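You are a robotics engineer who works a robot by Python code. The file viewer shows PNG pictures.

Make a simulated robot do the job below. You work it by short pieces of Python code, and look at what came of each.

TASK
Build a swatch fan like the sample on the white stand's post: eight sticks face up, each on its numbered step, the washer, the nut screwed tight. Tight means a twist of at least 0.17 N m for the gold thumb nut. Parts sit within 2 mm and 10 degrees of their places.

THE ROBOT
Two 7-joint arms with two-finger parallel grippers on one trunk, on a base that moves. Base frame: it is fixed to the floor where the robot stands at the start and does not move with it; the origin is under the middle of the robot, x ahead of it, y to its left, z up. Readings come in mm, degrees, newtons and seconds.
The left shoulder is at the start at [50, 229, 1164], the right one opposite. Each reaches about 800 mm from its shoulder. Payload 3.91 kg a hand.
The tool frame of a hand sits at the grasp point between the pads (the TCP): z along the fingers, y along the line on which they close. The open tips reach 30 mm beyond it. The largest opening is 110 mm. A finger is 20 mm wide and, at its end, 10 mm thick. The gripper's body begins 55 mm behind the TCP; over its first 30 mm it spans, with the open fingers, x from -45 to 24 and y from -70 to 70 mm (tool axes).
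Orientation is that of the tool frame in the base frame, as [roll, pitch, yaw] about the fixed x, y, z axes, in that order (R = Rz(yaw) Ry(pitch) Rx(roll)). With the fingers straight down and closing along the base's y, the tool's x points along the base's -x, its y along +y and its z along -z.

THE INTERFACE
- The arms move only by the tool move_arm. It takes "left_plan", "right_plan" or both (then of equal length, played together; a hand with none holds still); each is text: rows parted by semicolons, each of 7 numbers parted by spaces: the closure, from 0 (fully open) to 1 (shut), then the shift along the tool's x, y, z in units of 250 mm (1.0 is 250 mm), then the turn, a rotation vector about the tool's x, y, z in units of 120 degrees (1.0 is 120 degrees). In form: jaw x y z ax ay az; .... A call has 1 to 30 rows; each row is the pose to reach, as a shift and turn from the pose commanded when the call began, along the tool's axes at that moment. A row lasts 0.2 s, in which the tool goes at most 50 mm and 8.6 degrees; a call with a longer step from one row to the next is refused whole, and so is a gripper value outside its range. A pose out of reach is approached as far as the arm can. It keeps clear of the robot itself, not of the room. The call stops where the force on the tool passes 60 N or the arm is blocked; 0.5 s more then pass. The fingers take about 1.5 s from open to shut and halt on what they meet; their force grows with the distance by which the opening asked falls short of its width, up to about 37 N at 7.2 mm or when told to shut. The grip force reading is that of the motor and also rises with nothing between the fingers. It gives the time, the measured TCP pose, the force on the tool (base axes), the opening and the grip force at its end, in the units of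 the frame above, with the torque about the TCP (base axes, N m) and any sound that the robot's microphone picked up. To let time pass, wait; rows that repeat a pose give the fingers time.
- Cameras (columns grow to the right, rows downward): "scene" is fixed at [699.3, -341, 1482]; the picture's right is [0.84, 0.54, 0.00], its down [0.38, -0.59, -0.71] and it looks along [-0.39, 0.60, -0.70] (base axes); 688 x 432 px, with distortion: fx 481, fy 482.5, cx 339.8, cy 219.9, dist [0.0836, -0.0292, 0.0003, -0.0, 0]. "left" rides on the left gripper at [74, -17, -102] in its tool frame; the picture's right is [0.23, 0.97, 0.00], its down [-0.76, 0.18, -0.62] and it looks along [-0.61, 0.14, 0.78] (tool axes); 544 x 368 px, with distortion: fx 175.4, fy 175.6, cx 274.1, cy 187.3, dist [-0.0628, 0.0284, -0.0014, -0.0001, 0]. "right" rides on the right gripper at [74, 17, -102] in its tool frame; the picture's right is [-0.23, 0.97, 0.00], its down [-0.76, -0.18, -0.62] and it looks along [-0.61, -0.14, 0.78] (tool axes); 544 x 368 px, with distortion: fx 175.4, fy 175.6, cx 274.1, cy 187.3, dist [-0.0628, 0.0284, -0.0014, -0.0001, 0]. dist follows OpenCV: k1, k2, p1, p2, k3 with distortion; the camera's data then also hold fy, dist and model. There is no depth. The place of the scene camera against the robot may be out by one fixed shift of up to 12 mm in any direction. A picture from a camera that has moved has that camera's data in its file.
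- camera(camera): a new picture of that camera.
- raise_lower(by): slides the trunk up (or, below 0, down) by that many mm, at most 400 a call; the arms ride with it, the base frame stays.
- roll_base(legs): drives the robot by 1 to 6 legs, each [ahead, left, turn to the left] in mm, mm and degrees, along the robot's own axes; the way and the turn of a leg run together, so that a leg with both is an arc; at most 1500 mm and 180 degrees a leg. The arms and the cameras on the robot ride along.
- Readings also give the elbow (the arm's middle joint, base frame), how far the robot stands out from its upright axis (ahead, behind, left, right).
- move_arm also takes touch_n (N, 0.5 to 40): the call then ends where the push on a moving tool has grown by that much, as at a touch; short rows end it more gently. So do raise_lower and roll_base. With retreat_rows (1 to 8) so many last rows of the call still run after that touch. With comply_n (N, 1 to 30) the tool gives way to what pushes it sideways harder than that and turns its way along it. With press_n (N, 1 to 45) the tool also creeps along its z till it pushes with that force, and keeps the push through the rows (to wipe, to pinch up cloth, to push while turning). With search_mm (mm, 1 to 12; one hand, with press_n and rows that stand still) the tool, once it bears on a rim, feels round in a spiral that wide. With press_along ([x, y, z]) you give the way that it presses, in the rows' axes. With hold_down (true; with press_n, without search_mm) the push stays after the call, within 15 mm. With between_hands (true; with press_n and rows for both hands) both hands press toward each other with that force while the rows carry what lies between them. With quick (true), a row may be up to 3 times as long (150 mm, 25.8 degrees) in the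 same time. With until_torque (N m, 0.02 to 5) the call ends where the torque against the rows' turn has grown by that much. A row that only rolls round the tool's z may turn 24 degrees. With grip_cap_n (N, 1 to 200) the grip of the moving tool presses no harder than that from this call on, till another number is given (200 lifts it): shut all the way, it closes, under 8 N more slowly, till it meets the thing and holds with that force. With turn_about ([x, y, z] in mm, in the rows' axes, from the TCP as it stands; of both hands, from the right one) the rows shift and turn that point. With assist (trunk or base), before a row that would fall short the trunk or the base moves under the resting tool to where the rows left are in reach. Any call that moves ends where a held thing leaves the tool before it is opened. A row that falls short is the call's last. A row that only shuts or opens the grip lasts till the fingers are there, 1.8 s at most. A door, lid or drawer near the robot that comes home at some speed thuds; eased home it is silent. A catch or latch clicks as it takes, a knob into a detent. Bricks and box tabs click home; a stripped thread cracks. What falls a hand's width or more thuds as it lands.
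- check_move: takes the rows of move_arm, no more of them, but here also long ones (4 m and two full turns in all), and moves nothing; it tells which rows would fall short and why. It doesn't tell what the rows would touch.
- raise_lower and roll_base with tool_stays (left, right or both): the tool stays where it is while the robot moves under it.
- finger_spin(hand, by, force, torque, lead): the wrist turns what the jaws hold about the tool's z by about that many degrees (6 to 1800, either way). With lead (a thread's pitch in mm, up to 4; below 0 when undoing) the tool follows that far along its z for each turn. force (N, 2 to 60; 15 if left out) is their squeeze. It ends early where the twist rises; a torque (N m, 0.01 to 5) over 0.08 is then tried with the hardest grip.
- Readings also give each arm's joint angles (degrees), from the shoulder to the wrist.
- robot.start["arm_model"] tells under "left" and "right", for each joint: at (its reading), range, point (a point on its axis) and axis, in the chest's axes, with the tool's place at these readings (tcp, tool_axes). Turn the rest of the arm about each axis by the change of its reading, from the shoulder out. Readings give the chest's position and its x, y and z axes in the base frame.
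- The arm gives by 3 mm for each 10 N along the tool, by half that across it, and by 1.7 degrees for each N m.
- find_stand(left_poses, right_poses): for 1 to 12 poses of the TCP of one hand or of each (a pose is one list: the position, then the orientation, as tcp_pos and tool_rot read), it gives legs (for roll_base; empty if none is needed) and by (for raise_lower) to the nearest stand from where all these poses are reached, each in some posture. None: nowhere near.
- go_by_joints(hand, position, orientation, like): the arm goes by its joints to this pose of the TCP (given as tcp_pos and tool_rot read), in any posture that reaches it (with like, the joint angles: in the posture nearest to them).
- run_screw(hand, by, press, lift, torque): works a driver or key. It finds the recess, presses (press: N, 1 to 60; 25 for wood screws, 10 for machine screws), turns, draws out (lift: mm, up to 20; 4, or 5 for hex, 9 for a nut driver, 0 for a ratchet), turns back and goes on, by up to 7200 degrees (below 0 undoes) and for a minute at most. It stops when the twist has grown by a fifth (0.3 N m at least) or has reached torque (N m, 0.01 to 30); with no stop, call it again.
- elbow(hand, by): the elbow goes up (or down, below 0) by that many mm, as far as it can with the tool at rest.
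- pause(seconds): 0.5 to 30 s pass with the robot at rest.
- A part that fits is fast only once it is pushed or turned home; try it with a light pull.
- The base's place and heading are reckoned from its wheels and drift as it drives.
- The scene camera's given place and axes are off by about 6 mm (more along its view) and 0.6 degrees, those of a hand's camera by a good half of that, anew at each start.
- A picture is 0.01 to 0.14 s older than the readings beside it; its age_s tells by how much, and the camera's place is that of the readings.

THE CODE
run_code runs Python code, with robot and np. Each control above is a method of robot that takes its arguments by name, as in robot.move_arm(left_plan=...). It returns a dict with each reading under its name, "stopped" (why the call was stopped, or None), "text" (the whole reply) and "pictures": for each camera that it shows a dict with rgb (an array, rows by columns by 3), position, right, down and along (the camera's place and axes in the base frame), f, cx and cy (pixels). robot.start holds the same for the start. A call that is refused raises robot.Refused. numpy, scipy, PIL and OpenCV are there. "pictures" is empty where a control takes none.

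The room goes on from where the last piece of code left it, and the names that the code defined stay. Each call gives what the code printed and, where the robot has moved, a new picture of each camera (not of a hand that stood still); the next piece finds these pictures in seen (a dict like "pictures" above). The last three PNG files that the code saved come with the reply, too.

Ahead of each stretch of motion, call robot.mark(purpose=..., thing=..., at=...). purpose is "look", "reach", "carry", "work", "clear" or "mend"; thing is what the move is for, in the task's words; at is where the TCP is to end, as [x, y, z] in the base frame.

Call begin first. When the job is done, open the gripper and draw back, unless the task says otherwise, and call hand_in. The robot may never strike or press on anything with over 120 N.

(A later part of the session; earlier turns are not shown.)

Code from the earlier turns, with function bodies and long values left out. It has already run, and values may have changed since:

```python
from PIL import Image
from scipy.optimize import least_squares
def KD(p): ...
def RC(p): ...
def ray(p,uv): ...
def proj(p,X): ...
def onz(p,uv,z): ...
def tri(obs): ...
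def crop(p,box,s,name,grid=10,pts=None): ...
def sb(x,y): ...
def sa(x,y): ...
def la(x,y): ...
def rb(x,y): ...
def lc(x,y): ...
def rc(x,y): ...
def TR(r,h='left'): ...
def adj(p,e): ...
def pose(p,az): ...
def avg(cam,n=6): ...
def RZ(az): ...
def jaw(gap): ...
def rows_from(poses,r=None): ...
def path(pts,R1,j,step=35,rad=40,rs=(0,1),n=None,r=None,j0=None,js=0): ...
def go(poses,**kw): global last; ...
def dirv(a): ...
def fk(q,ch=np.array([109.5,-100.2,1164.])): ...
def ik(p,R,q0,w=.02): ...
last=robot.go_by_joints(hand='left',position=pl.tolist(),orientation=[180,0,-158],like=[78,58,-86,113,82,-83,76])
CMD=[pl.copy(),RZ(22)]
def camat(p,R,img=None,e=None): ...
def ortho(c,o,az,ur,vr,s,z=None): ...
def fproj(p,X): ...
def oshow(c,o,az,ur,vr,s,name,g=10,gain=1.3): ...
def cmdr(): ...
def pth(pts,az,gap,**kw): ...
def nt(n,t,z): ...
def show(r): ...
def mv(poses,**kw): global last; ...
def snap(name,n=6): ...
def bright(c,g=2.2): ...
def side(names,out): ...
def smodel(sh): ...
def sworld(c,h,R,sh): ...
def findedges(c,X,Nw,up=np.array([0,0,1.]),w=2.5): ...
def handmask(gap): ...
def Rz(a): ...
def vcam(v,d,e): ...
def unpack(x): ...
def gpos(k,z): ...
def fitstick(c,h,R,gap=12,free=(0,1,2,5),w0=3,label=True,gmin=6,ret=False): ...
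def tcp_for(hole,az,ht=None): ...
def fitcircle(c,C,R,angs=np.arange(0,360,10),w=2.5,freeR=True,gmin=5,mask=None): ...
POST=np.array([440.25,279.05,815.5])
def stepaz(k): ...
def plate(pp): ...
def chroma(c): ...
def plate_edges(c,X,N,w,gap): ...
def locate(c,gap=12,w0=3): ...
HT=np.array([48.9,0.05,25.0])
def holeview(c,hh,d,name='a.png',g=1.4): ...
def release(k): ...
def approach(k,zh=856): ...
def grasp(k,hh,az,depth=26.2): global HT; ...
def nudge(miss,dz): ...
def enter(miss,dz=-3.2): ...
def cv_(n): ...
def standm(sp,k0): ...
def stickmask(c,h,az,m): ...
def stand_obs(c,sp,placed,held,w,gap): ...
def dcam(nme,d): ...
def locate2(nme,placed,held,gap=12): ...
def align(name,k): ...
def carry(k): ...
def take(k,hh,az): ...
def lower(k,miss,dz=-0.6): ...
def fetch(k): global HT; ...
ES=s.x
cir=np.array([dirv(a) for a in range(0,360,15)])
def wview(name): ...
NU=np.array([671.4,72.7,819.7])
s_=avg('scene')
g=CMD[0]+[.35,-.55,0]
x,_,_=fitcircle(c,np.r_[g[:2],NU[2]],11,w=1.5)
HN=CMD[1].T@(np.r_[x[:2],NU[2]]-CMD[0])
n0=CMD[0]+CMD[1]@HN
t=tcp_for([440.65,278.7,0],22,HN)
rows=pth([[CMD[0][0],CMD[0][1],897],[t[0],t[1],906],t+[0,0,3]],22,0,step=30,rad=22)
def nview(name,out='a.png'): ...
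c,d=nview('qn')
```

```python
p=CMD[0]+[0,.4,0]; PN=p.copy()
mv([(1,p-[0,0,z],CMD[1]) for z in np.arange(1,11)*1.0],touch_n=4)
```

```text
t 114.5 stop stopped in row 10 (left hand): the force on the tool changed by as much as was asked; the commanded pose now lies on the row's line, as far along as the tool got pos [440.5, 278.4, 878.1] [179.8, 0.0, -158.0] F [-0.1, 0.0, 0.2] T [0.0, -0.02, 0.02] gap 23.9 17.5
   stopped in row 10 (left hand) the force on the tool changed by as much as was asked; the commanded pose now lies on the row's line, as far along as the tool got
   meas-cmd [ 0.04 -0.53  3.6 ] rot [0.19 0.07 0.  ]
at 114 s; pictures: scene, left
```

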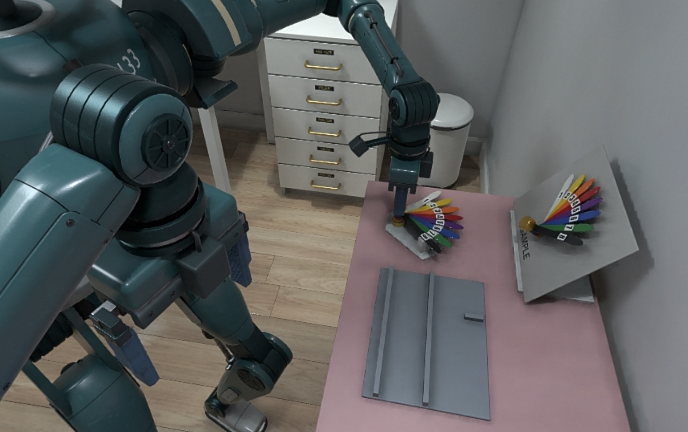

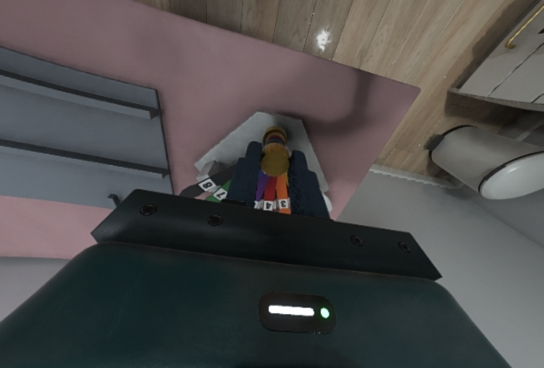

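```python
print(last['text']); CMD[0][2]=877.5
c,d=nview('rn')
```

```text
t: 114.5
left_tcp_pos: [440.5, 278.4, 878.1]
left_tool_rot: [179.8, 0.0, -158.0]
left_wrist_force: [-0.1, 0.0, 0.2]
left_torque: [0.0, -0.02, 0.02]
left_finger_gap: 23.9
left_grip_force: 17.5
left_joint angles: [63.5, 86.0, -81.7, 121.5, 78.6, -75.8, 58.9]
left_elbow: [199.5, 436.1, 1148.1]
right_tcp_pos: [448.2, -197.0, 1110.9]
right_tool_rot: [179.9, 0.0, 180.0]
right_wrist_force: [-0.3, -0.6, 0.6]
right_torque: [0.0, -0.03, 0.02]
right_finger_gap: 110.1
right_grip_force: 0.0
right_joint angles: [89.2, 29.4, -60.8, 118.3, -76.0, 115.3, -88.0]
right_elbow: [437.0, -468.3, 1167.9]
left joints allow a turn about the tool's z of: [230.0, -110.0]
trunk travel left (down, up): [-383.0, 120.0]
robot x, y, heading: [113.6, -102.3, 0.1]
stands out: [395.0, 295.0, 599.0, 434.0]
chest position: [108.4, -101.1, 1162.7]
chest axes: [[1.0, -0.0002, 0.0], [0.0002, 1.0, 0.0], [0.0, 0.0, 1.0]]
stopped in row 10 (left hand): the force on the tool changed by as much as was asked; the commanded pose now lies on the row's line, as far along as the tool got
   cam-cmd [-0.62 -0.55 -0.4 ] [0.12 0.23 0.11] fk-cmd [-0.45  0.    0.75] [0.25 0.11 0.08]
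   post seems off by [ 0.31  0.01  0.6   0.   -0.02  0.23] n 63 med 0.49
[440.65 279.1  860.4 ] (array([440.6 , 279.06,  11.13]), 26, 0.59)
miss [ -0.09  -0.04 -44.3 ]
at 114 s; pictures: a.png, c.png
```

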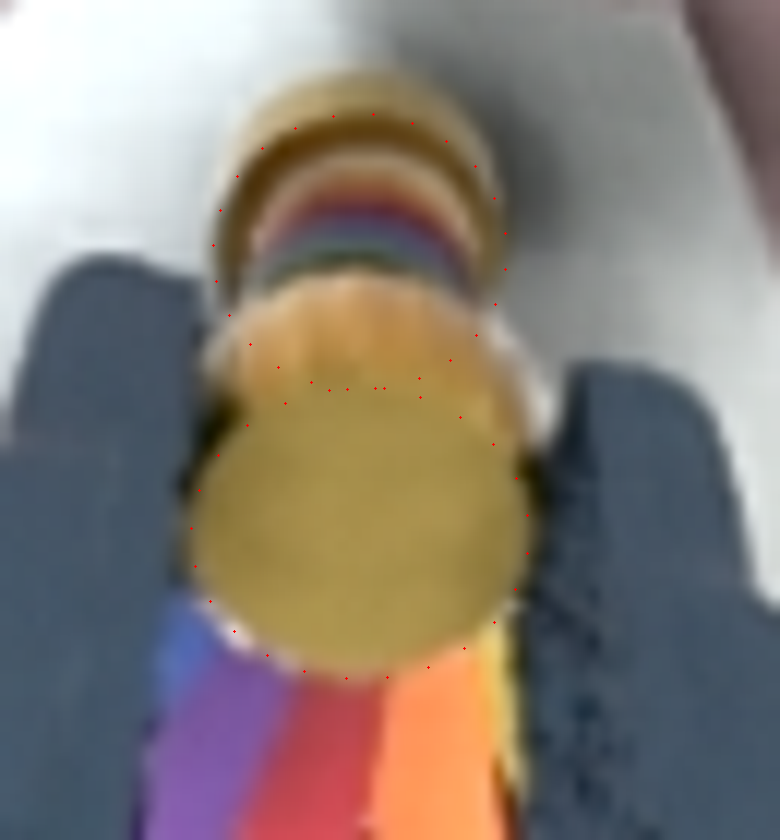

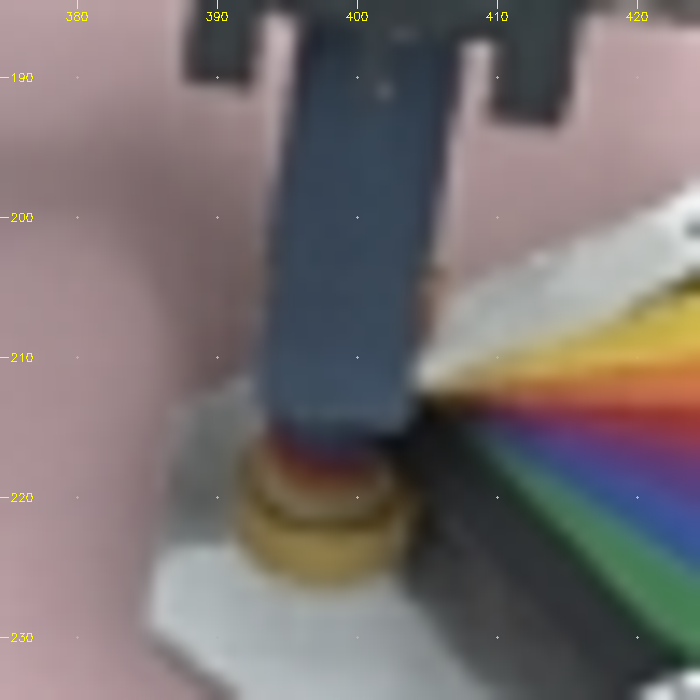

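```python
robot.mark(purpose='work',thing='the gold thumb nut',at=[CMD[0][0],CMD[0][1],875.5])
mv([(1,CMD[0].copy(),RZ(22-a)) for a in (10,28,48,68,82,90)],press_n=4,until_torque=0.12,grip_cap_n=200)
print([ (k,v) for k,v in last.items() if 'allow' in k]); c,d=nview('n1')
```

```text
t 116.1 stop None pos [439.8, 279.5, 877.7] [-179.9, 0.1, 112.0] F [-0.2, 0.5, 3.1] T [0.04, 0.02, 0.04] gap 23.6 35.7
   meas-cmd [-0.66  0.57  0.2 ] rot [-0.13  0.06 -0.  ]
[("left joints allow a turn about the tool's z of", [140.0, -200.0])]
   cam-cmd [ 0.72  1.12 -0.3 ] [ 0.   -0.08  0.18] fk-cmd [-0.54  0.2   0.5 ] [-0.01 -0.12  0.05]
   post seems off by [ 0.14 -0.44  0.31 -0.02 -0.03 -0.18] n 50 med 0.7
[440.63 278.75 860.4 ] (array([440.6 , 278.89,  10.95]), 33, 0.51)
miss [ -0.24  -0.14 -44.59]
at 116 s; pictures: scene, left, a.png, c.png
```

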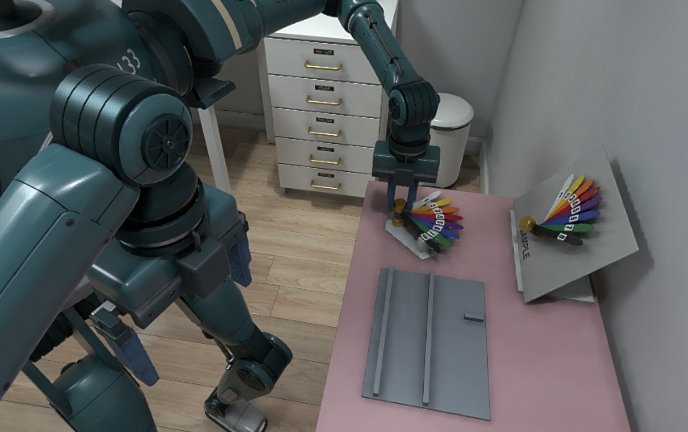

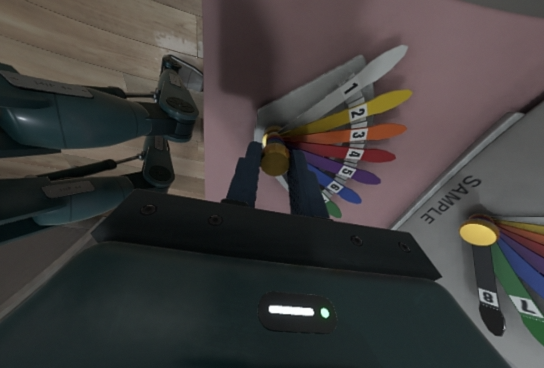

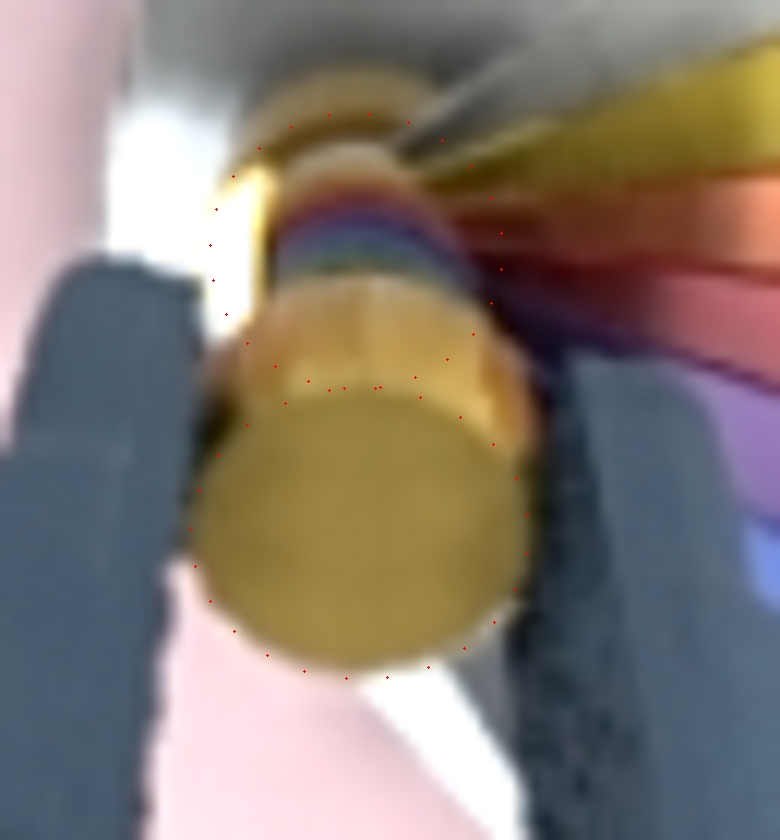

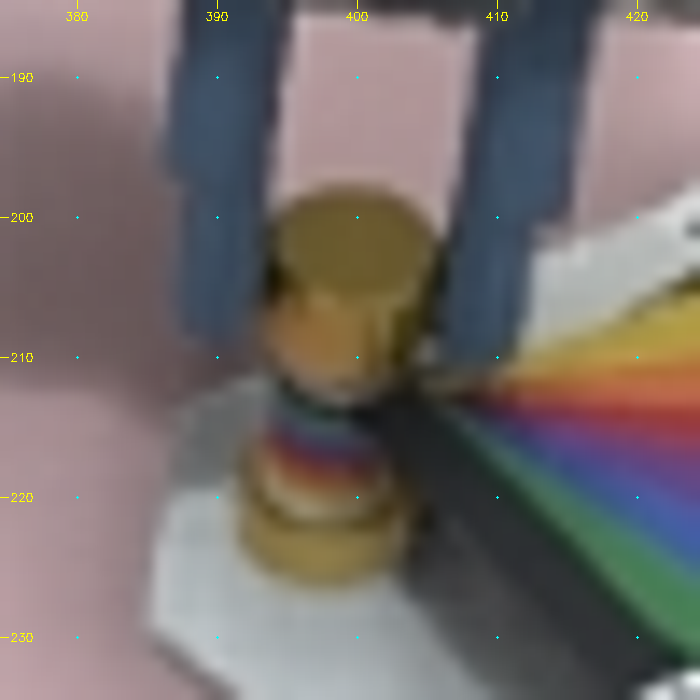

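```python
SCN1=avg('scene',8)
last=robot.finger_spin(hand='left',by=900,force=15,torque=0.25,lead=0.8); print(last['text'])
SCN2=avg('scene',8); crop(bright(SCN2,1.3),(370,175,480,280),8,'c.png')
```

```text
t: 152.9
left_tcp_pos: [441.1, 280.3, 876.7]
left_tool_rot: [179.5, -0.5, 110.9]
left_wrist_force: [0.4, 0.1, 0.8]
left_mean force: [0.22, -0.2, -0.07]
left_torque: [0.03, 0.02, 0.0]
left_finger_gap: 38.0
left_grip_force: 0.0
left_joint angles: [24.9, 84.1, -41.6, 121.8, 75.8, -79.1, -32.5]
left_elbow: [190.4, 435.3, 1129.0]
right_tcp_pos: [448.3, -196.9, 1110.9]
right_tool_rot: [179.9, 0.0, -179.9]
right_wrist_force: [0.2, 0.5, 0.3]
right_mean force: [-0.17, 0.35, -0.12]
right_torque: [-0.02, 0.0, 0.01]
right_finger_gap: 110.1
right_grip_force: 0.0
right_joint angles: [89.2, 29.3, -60.8, 118.3, -76.0, 115.3, -88.0]
right_elbow: [438.5, -466.7, 1170.1]
trunk travel left (down, up): [-382.0, 121.0]
robot x, y, heading: [113.6, -102.3, 0.1]
stands out: [395.0, 295.0, 601.0, 434.0]
chest position: [108.4, -101.1, 1162.7]
chest axes: [[1.0, -0.0001, 0.0], [0.0001, 1.0, 0.0], [0.0, 0.0, 1.0]]
fingers rolled: 900.0
strokes: 7
at 153 s; pictures: scene, left, c.png
```

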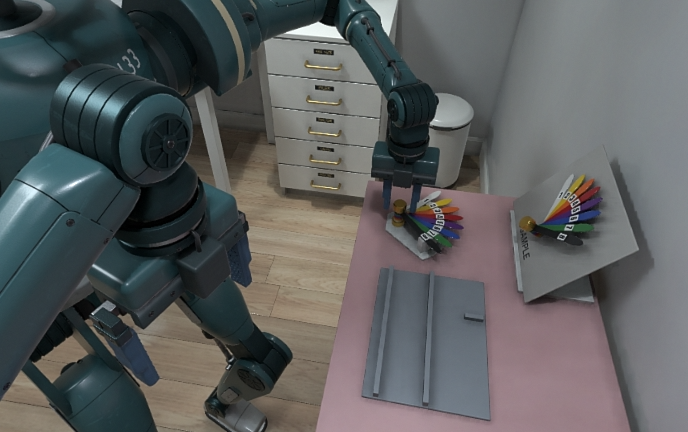

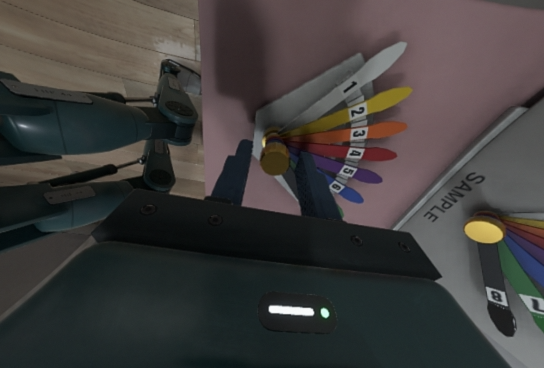

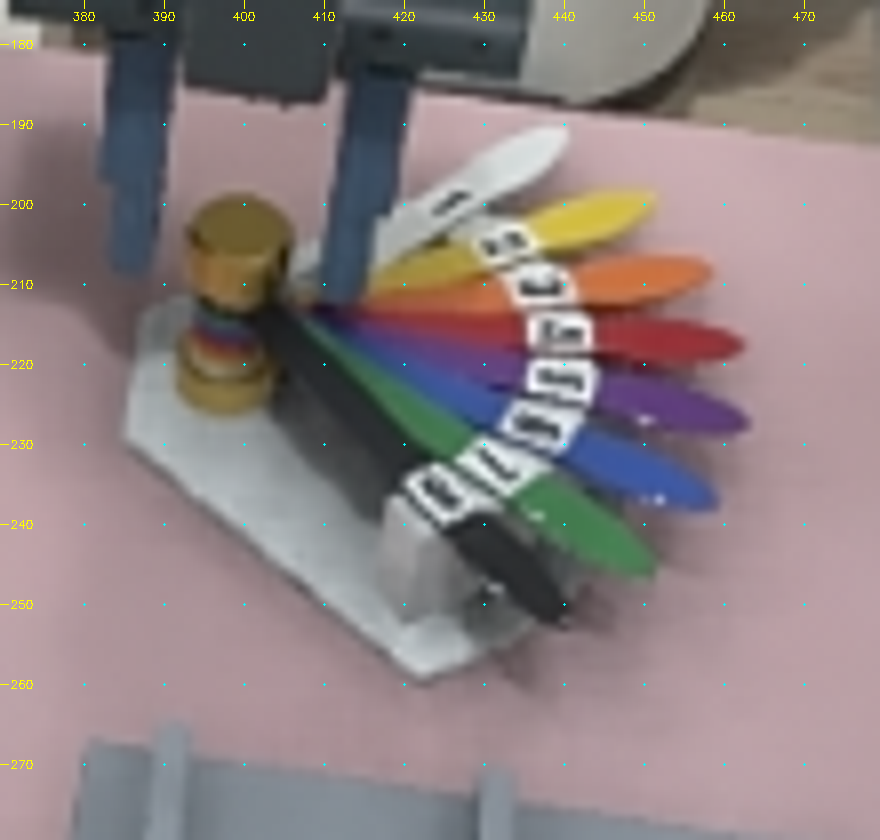

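```python
def nutz(s_):
    cc=adj(s_,ES); a=np.arange(70,160,8); N=np.array([dirv(i) for i in a]); z=859.
    for w in(2,1):
        uv,n,g=findedges(cc,np.r_[POST[:2],z]+11.3*N,N,w=w)
        z=least_squares(lambda y:((fproj(cc,np.r_[POST[:2],y]+11.3*N)-uv)*n).sum(1),[z]).x[0]
    return z
print(nutz(SCN1),nutz(SCN2))
crop(bright(SCN1,1.5),(385,192,415,230),18,'t0.png',grid=5);crop(bright(SCN2,1.5),(385,192,415,230),18,'t1.png',grid=5);side(['t0.png','t1.png'],'a.png')
import os; os.remove('t0.png'); os.remove('t1.png')
```

```text
859.1531222555565 856.43223264994
at 153 s; pictures: a.png
```

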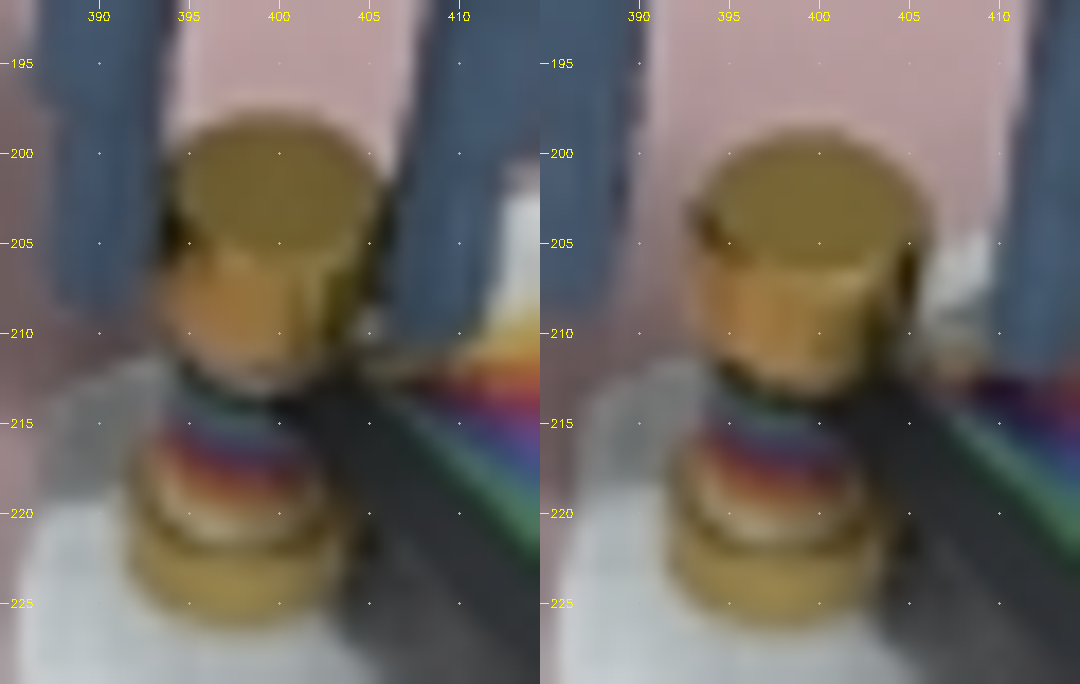

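```python
robot.mark(purpose='work',thing='the gold thumb nut',at=[440.5,279,875])
last=robot.finger_spin(hand='left',by=720,force=15,torque=0.25,lead=1.0); print(last['text'])
SCN3=avg('scene',8); print(nutz(SCN3)); crop(bright(SCN3,1.3),(370,175,480,280),8,'c.png')
```

```text
t: 185.0
left_tcp_pos: [439.5, 278.5, 874.7]
left_tool_rot: [179.6, 0.0, 151.9]
left_wrist_force: [0.0, -0.3, -0.5]
left_mean force: [0.01, -0.22, -0.18]
left_torque: [-0.01, 0.01, -0.02]
left_finger_gap: 37.9
left_grip_force: 0.0
left_joint angles: [17.4, 82.9, -33.4, 121.5, 75.3, -80.3, 7.7]
left_elbow: [192.3, 433.1, 1120.5]
right_tcp_pos: [448.3, -196.9, 1110.9]
right_tool_rot: [179.9, 0.0, -179.9]
right_wrist_force: [-0.2, -0.1, 0.1]
right_mean force: [0.02, 0.29, -0.06]
right_torque: [-0.01, 0.0, 0.02]
right_finger_gap: 110.1
right_grip_force: 0.1
right_joint angles: [89.2, 29.3, -60.8, 118.3, -76.0, 115.3, -88.0]
right_elbow: [438.5, -466.7, 1170.1]
trunk travel left (down, up): [-382.0, 121.0]
robot x, y, heading: [113.6, -102.3, 0.1]
stands out: [395.0, 295.0, 601.0, 434.0]
chest position: [108.4, -101.1, 1162.7]
chest axes: [[1.0, -0.0001, 0.0], [0.0001, 1.0, 0.0], [0.0, 0.0, 1.0]]
fingers rolled: 494.0
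strokes: 7
stopped: the twist at the wrist rose to the torque asked for
855.164158534683
at 185 s; pictures: scene, left, c.png
```

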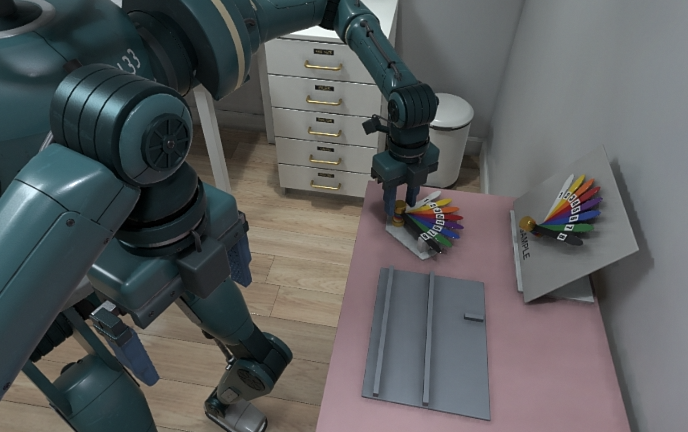

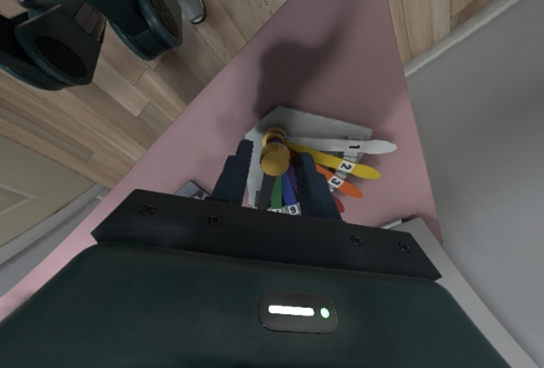

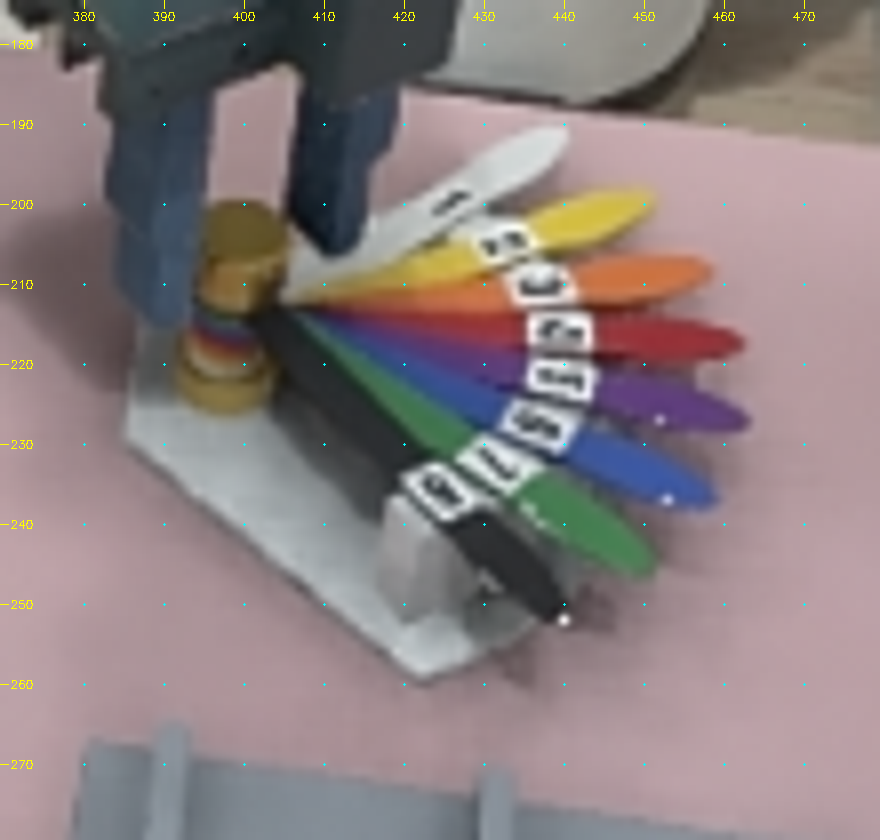

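```python
CMD[0],CMD[1]=TR(last); t=np.array([425,290,1000.])
robot.mark(purpose='clear',thing='the gold thumb nut',at=t.tolist())
mv(pth([CMD[0]+[0,0,60],t],-28,110,step=25,j0=jaw(38),js=15))
SCE=avg('scene',8); ce=adj(SCE,ES); c=snap('end')
pts=np.array([POST+[0,0,3*k]+r_*dirv(stepaz(k)+.35) for k in range(1,9) for r_ in (77.6,121.5)])
crop(bright(SCE,1.3),(370,175,480,280),8,'a.png',grid=0,pts=fproj(ce,pts))
oshow(c,POST+[0,0,12],22,(-40,135),(-115,115),4,'b.png',g=20,gain=1.4); print(nutz(SCE))
```

```text
t 186.8 stop None pos [426.5, 291.1, 1000.0] [180.0, -0.2, 151.7] F [-0.5, 0.6, 1.0] T [0.01, 0.02, 0.04] gap 109.8 0.1
   meas-cmd [1.5 1.1 0. ] rot [ 0.09  0.18 -0.3 ]
   cam-cmd [1.82 0.97 0.8 ] [0.21 0.17 0.07] fk-cmd [0.59 0.29 0.29] [ 0.08  0.12 -0.17]
854.9946373110596
at 187 s; pictures: scene, left, a.png, b.png
```

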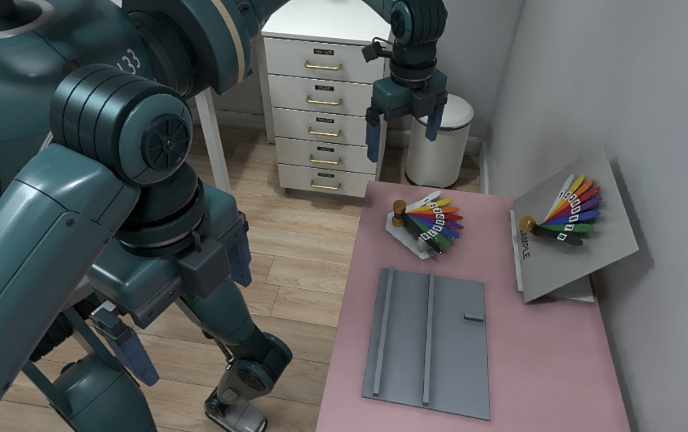

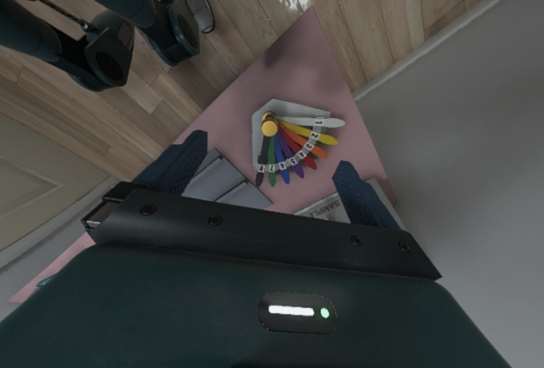

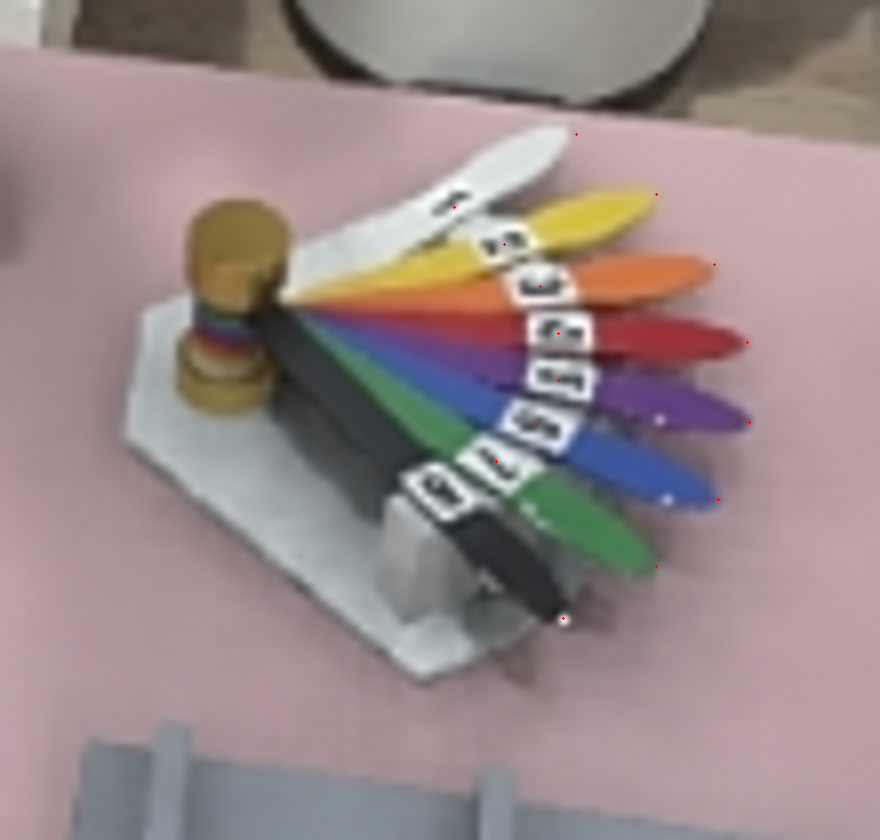

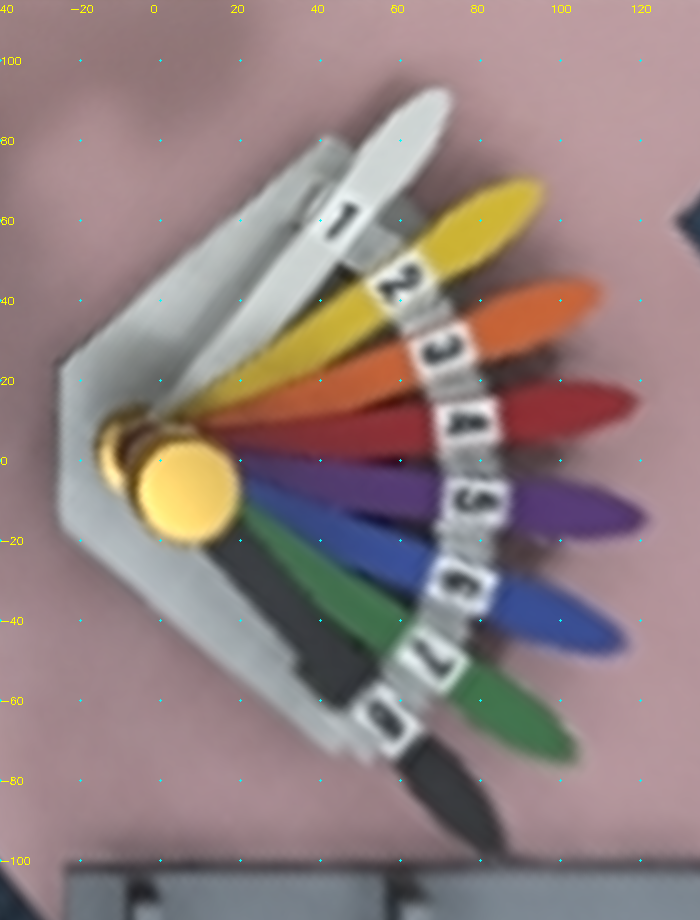

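```python
def stickang(cc,k):
    xs=np.array([60,64,68,90,93,96,99,102,105]); a=stepaz(k)+.35; wd=np.where(xs<80,6,np.interp(xs,[90,99,105],[6.6,7.3,7.1]))
    M=lambda y:np.array([POST+[0,0,3*k-.5]+x*dirv(y[0])+s_*(w+y[1])*dirv(y[0]+90) for x,w in zip(xs,wd) for s_ in(-1,1)])
    y=np.array([a,0.])
    for w_ in(2,1):
        N=np.array([s_*dirv(y[0]+90) for x in xs for s_ in(-1,1)]); uv,n,g=findedges(cc,M(y),N,w=w_)
        y=least_squares(lambda y:((fproj(cc,M(y))-uv)*n).sum(1)[g>5]/.3,y,loss='cauchy').x
    return round(float(y[0]-a),2)
d=locate2('end',8,None,gap=110); print([stickang(dcam('end',d),k) for k in range(1,9)])
d=locate2('r8',7,HT); print([stickang(dcam('r8',d),k) for k in range(1,6)])
print([stickang(ce,k) for k in range(1,9)])
```

```text
post seems off by [-0.25 -0.71  0.36  0.05  0.   -0.07] n 90 med 0.58
[2.06, 0.39, 0.07, 0.54, 0.66, 0.03, -0.23, 0.37]
   post seems off by [ 0.81 -0.07  1.17  0.01 -0.04  0.01] n 71 med 0.51
[1.52, 0.46, 0.21, 0.42, 0.62]
[1.66, 0.04, -0.12, 0.13, -0.22, -0.18, -0.51, 0.01]
at 187 s; pictures: none, as the robot has not moved
```

Request:
hand_in()

```text
Handed in.
```

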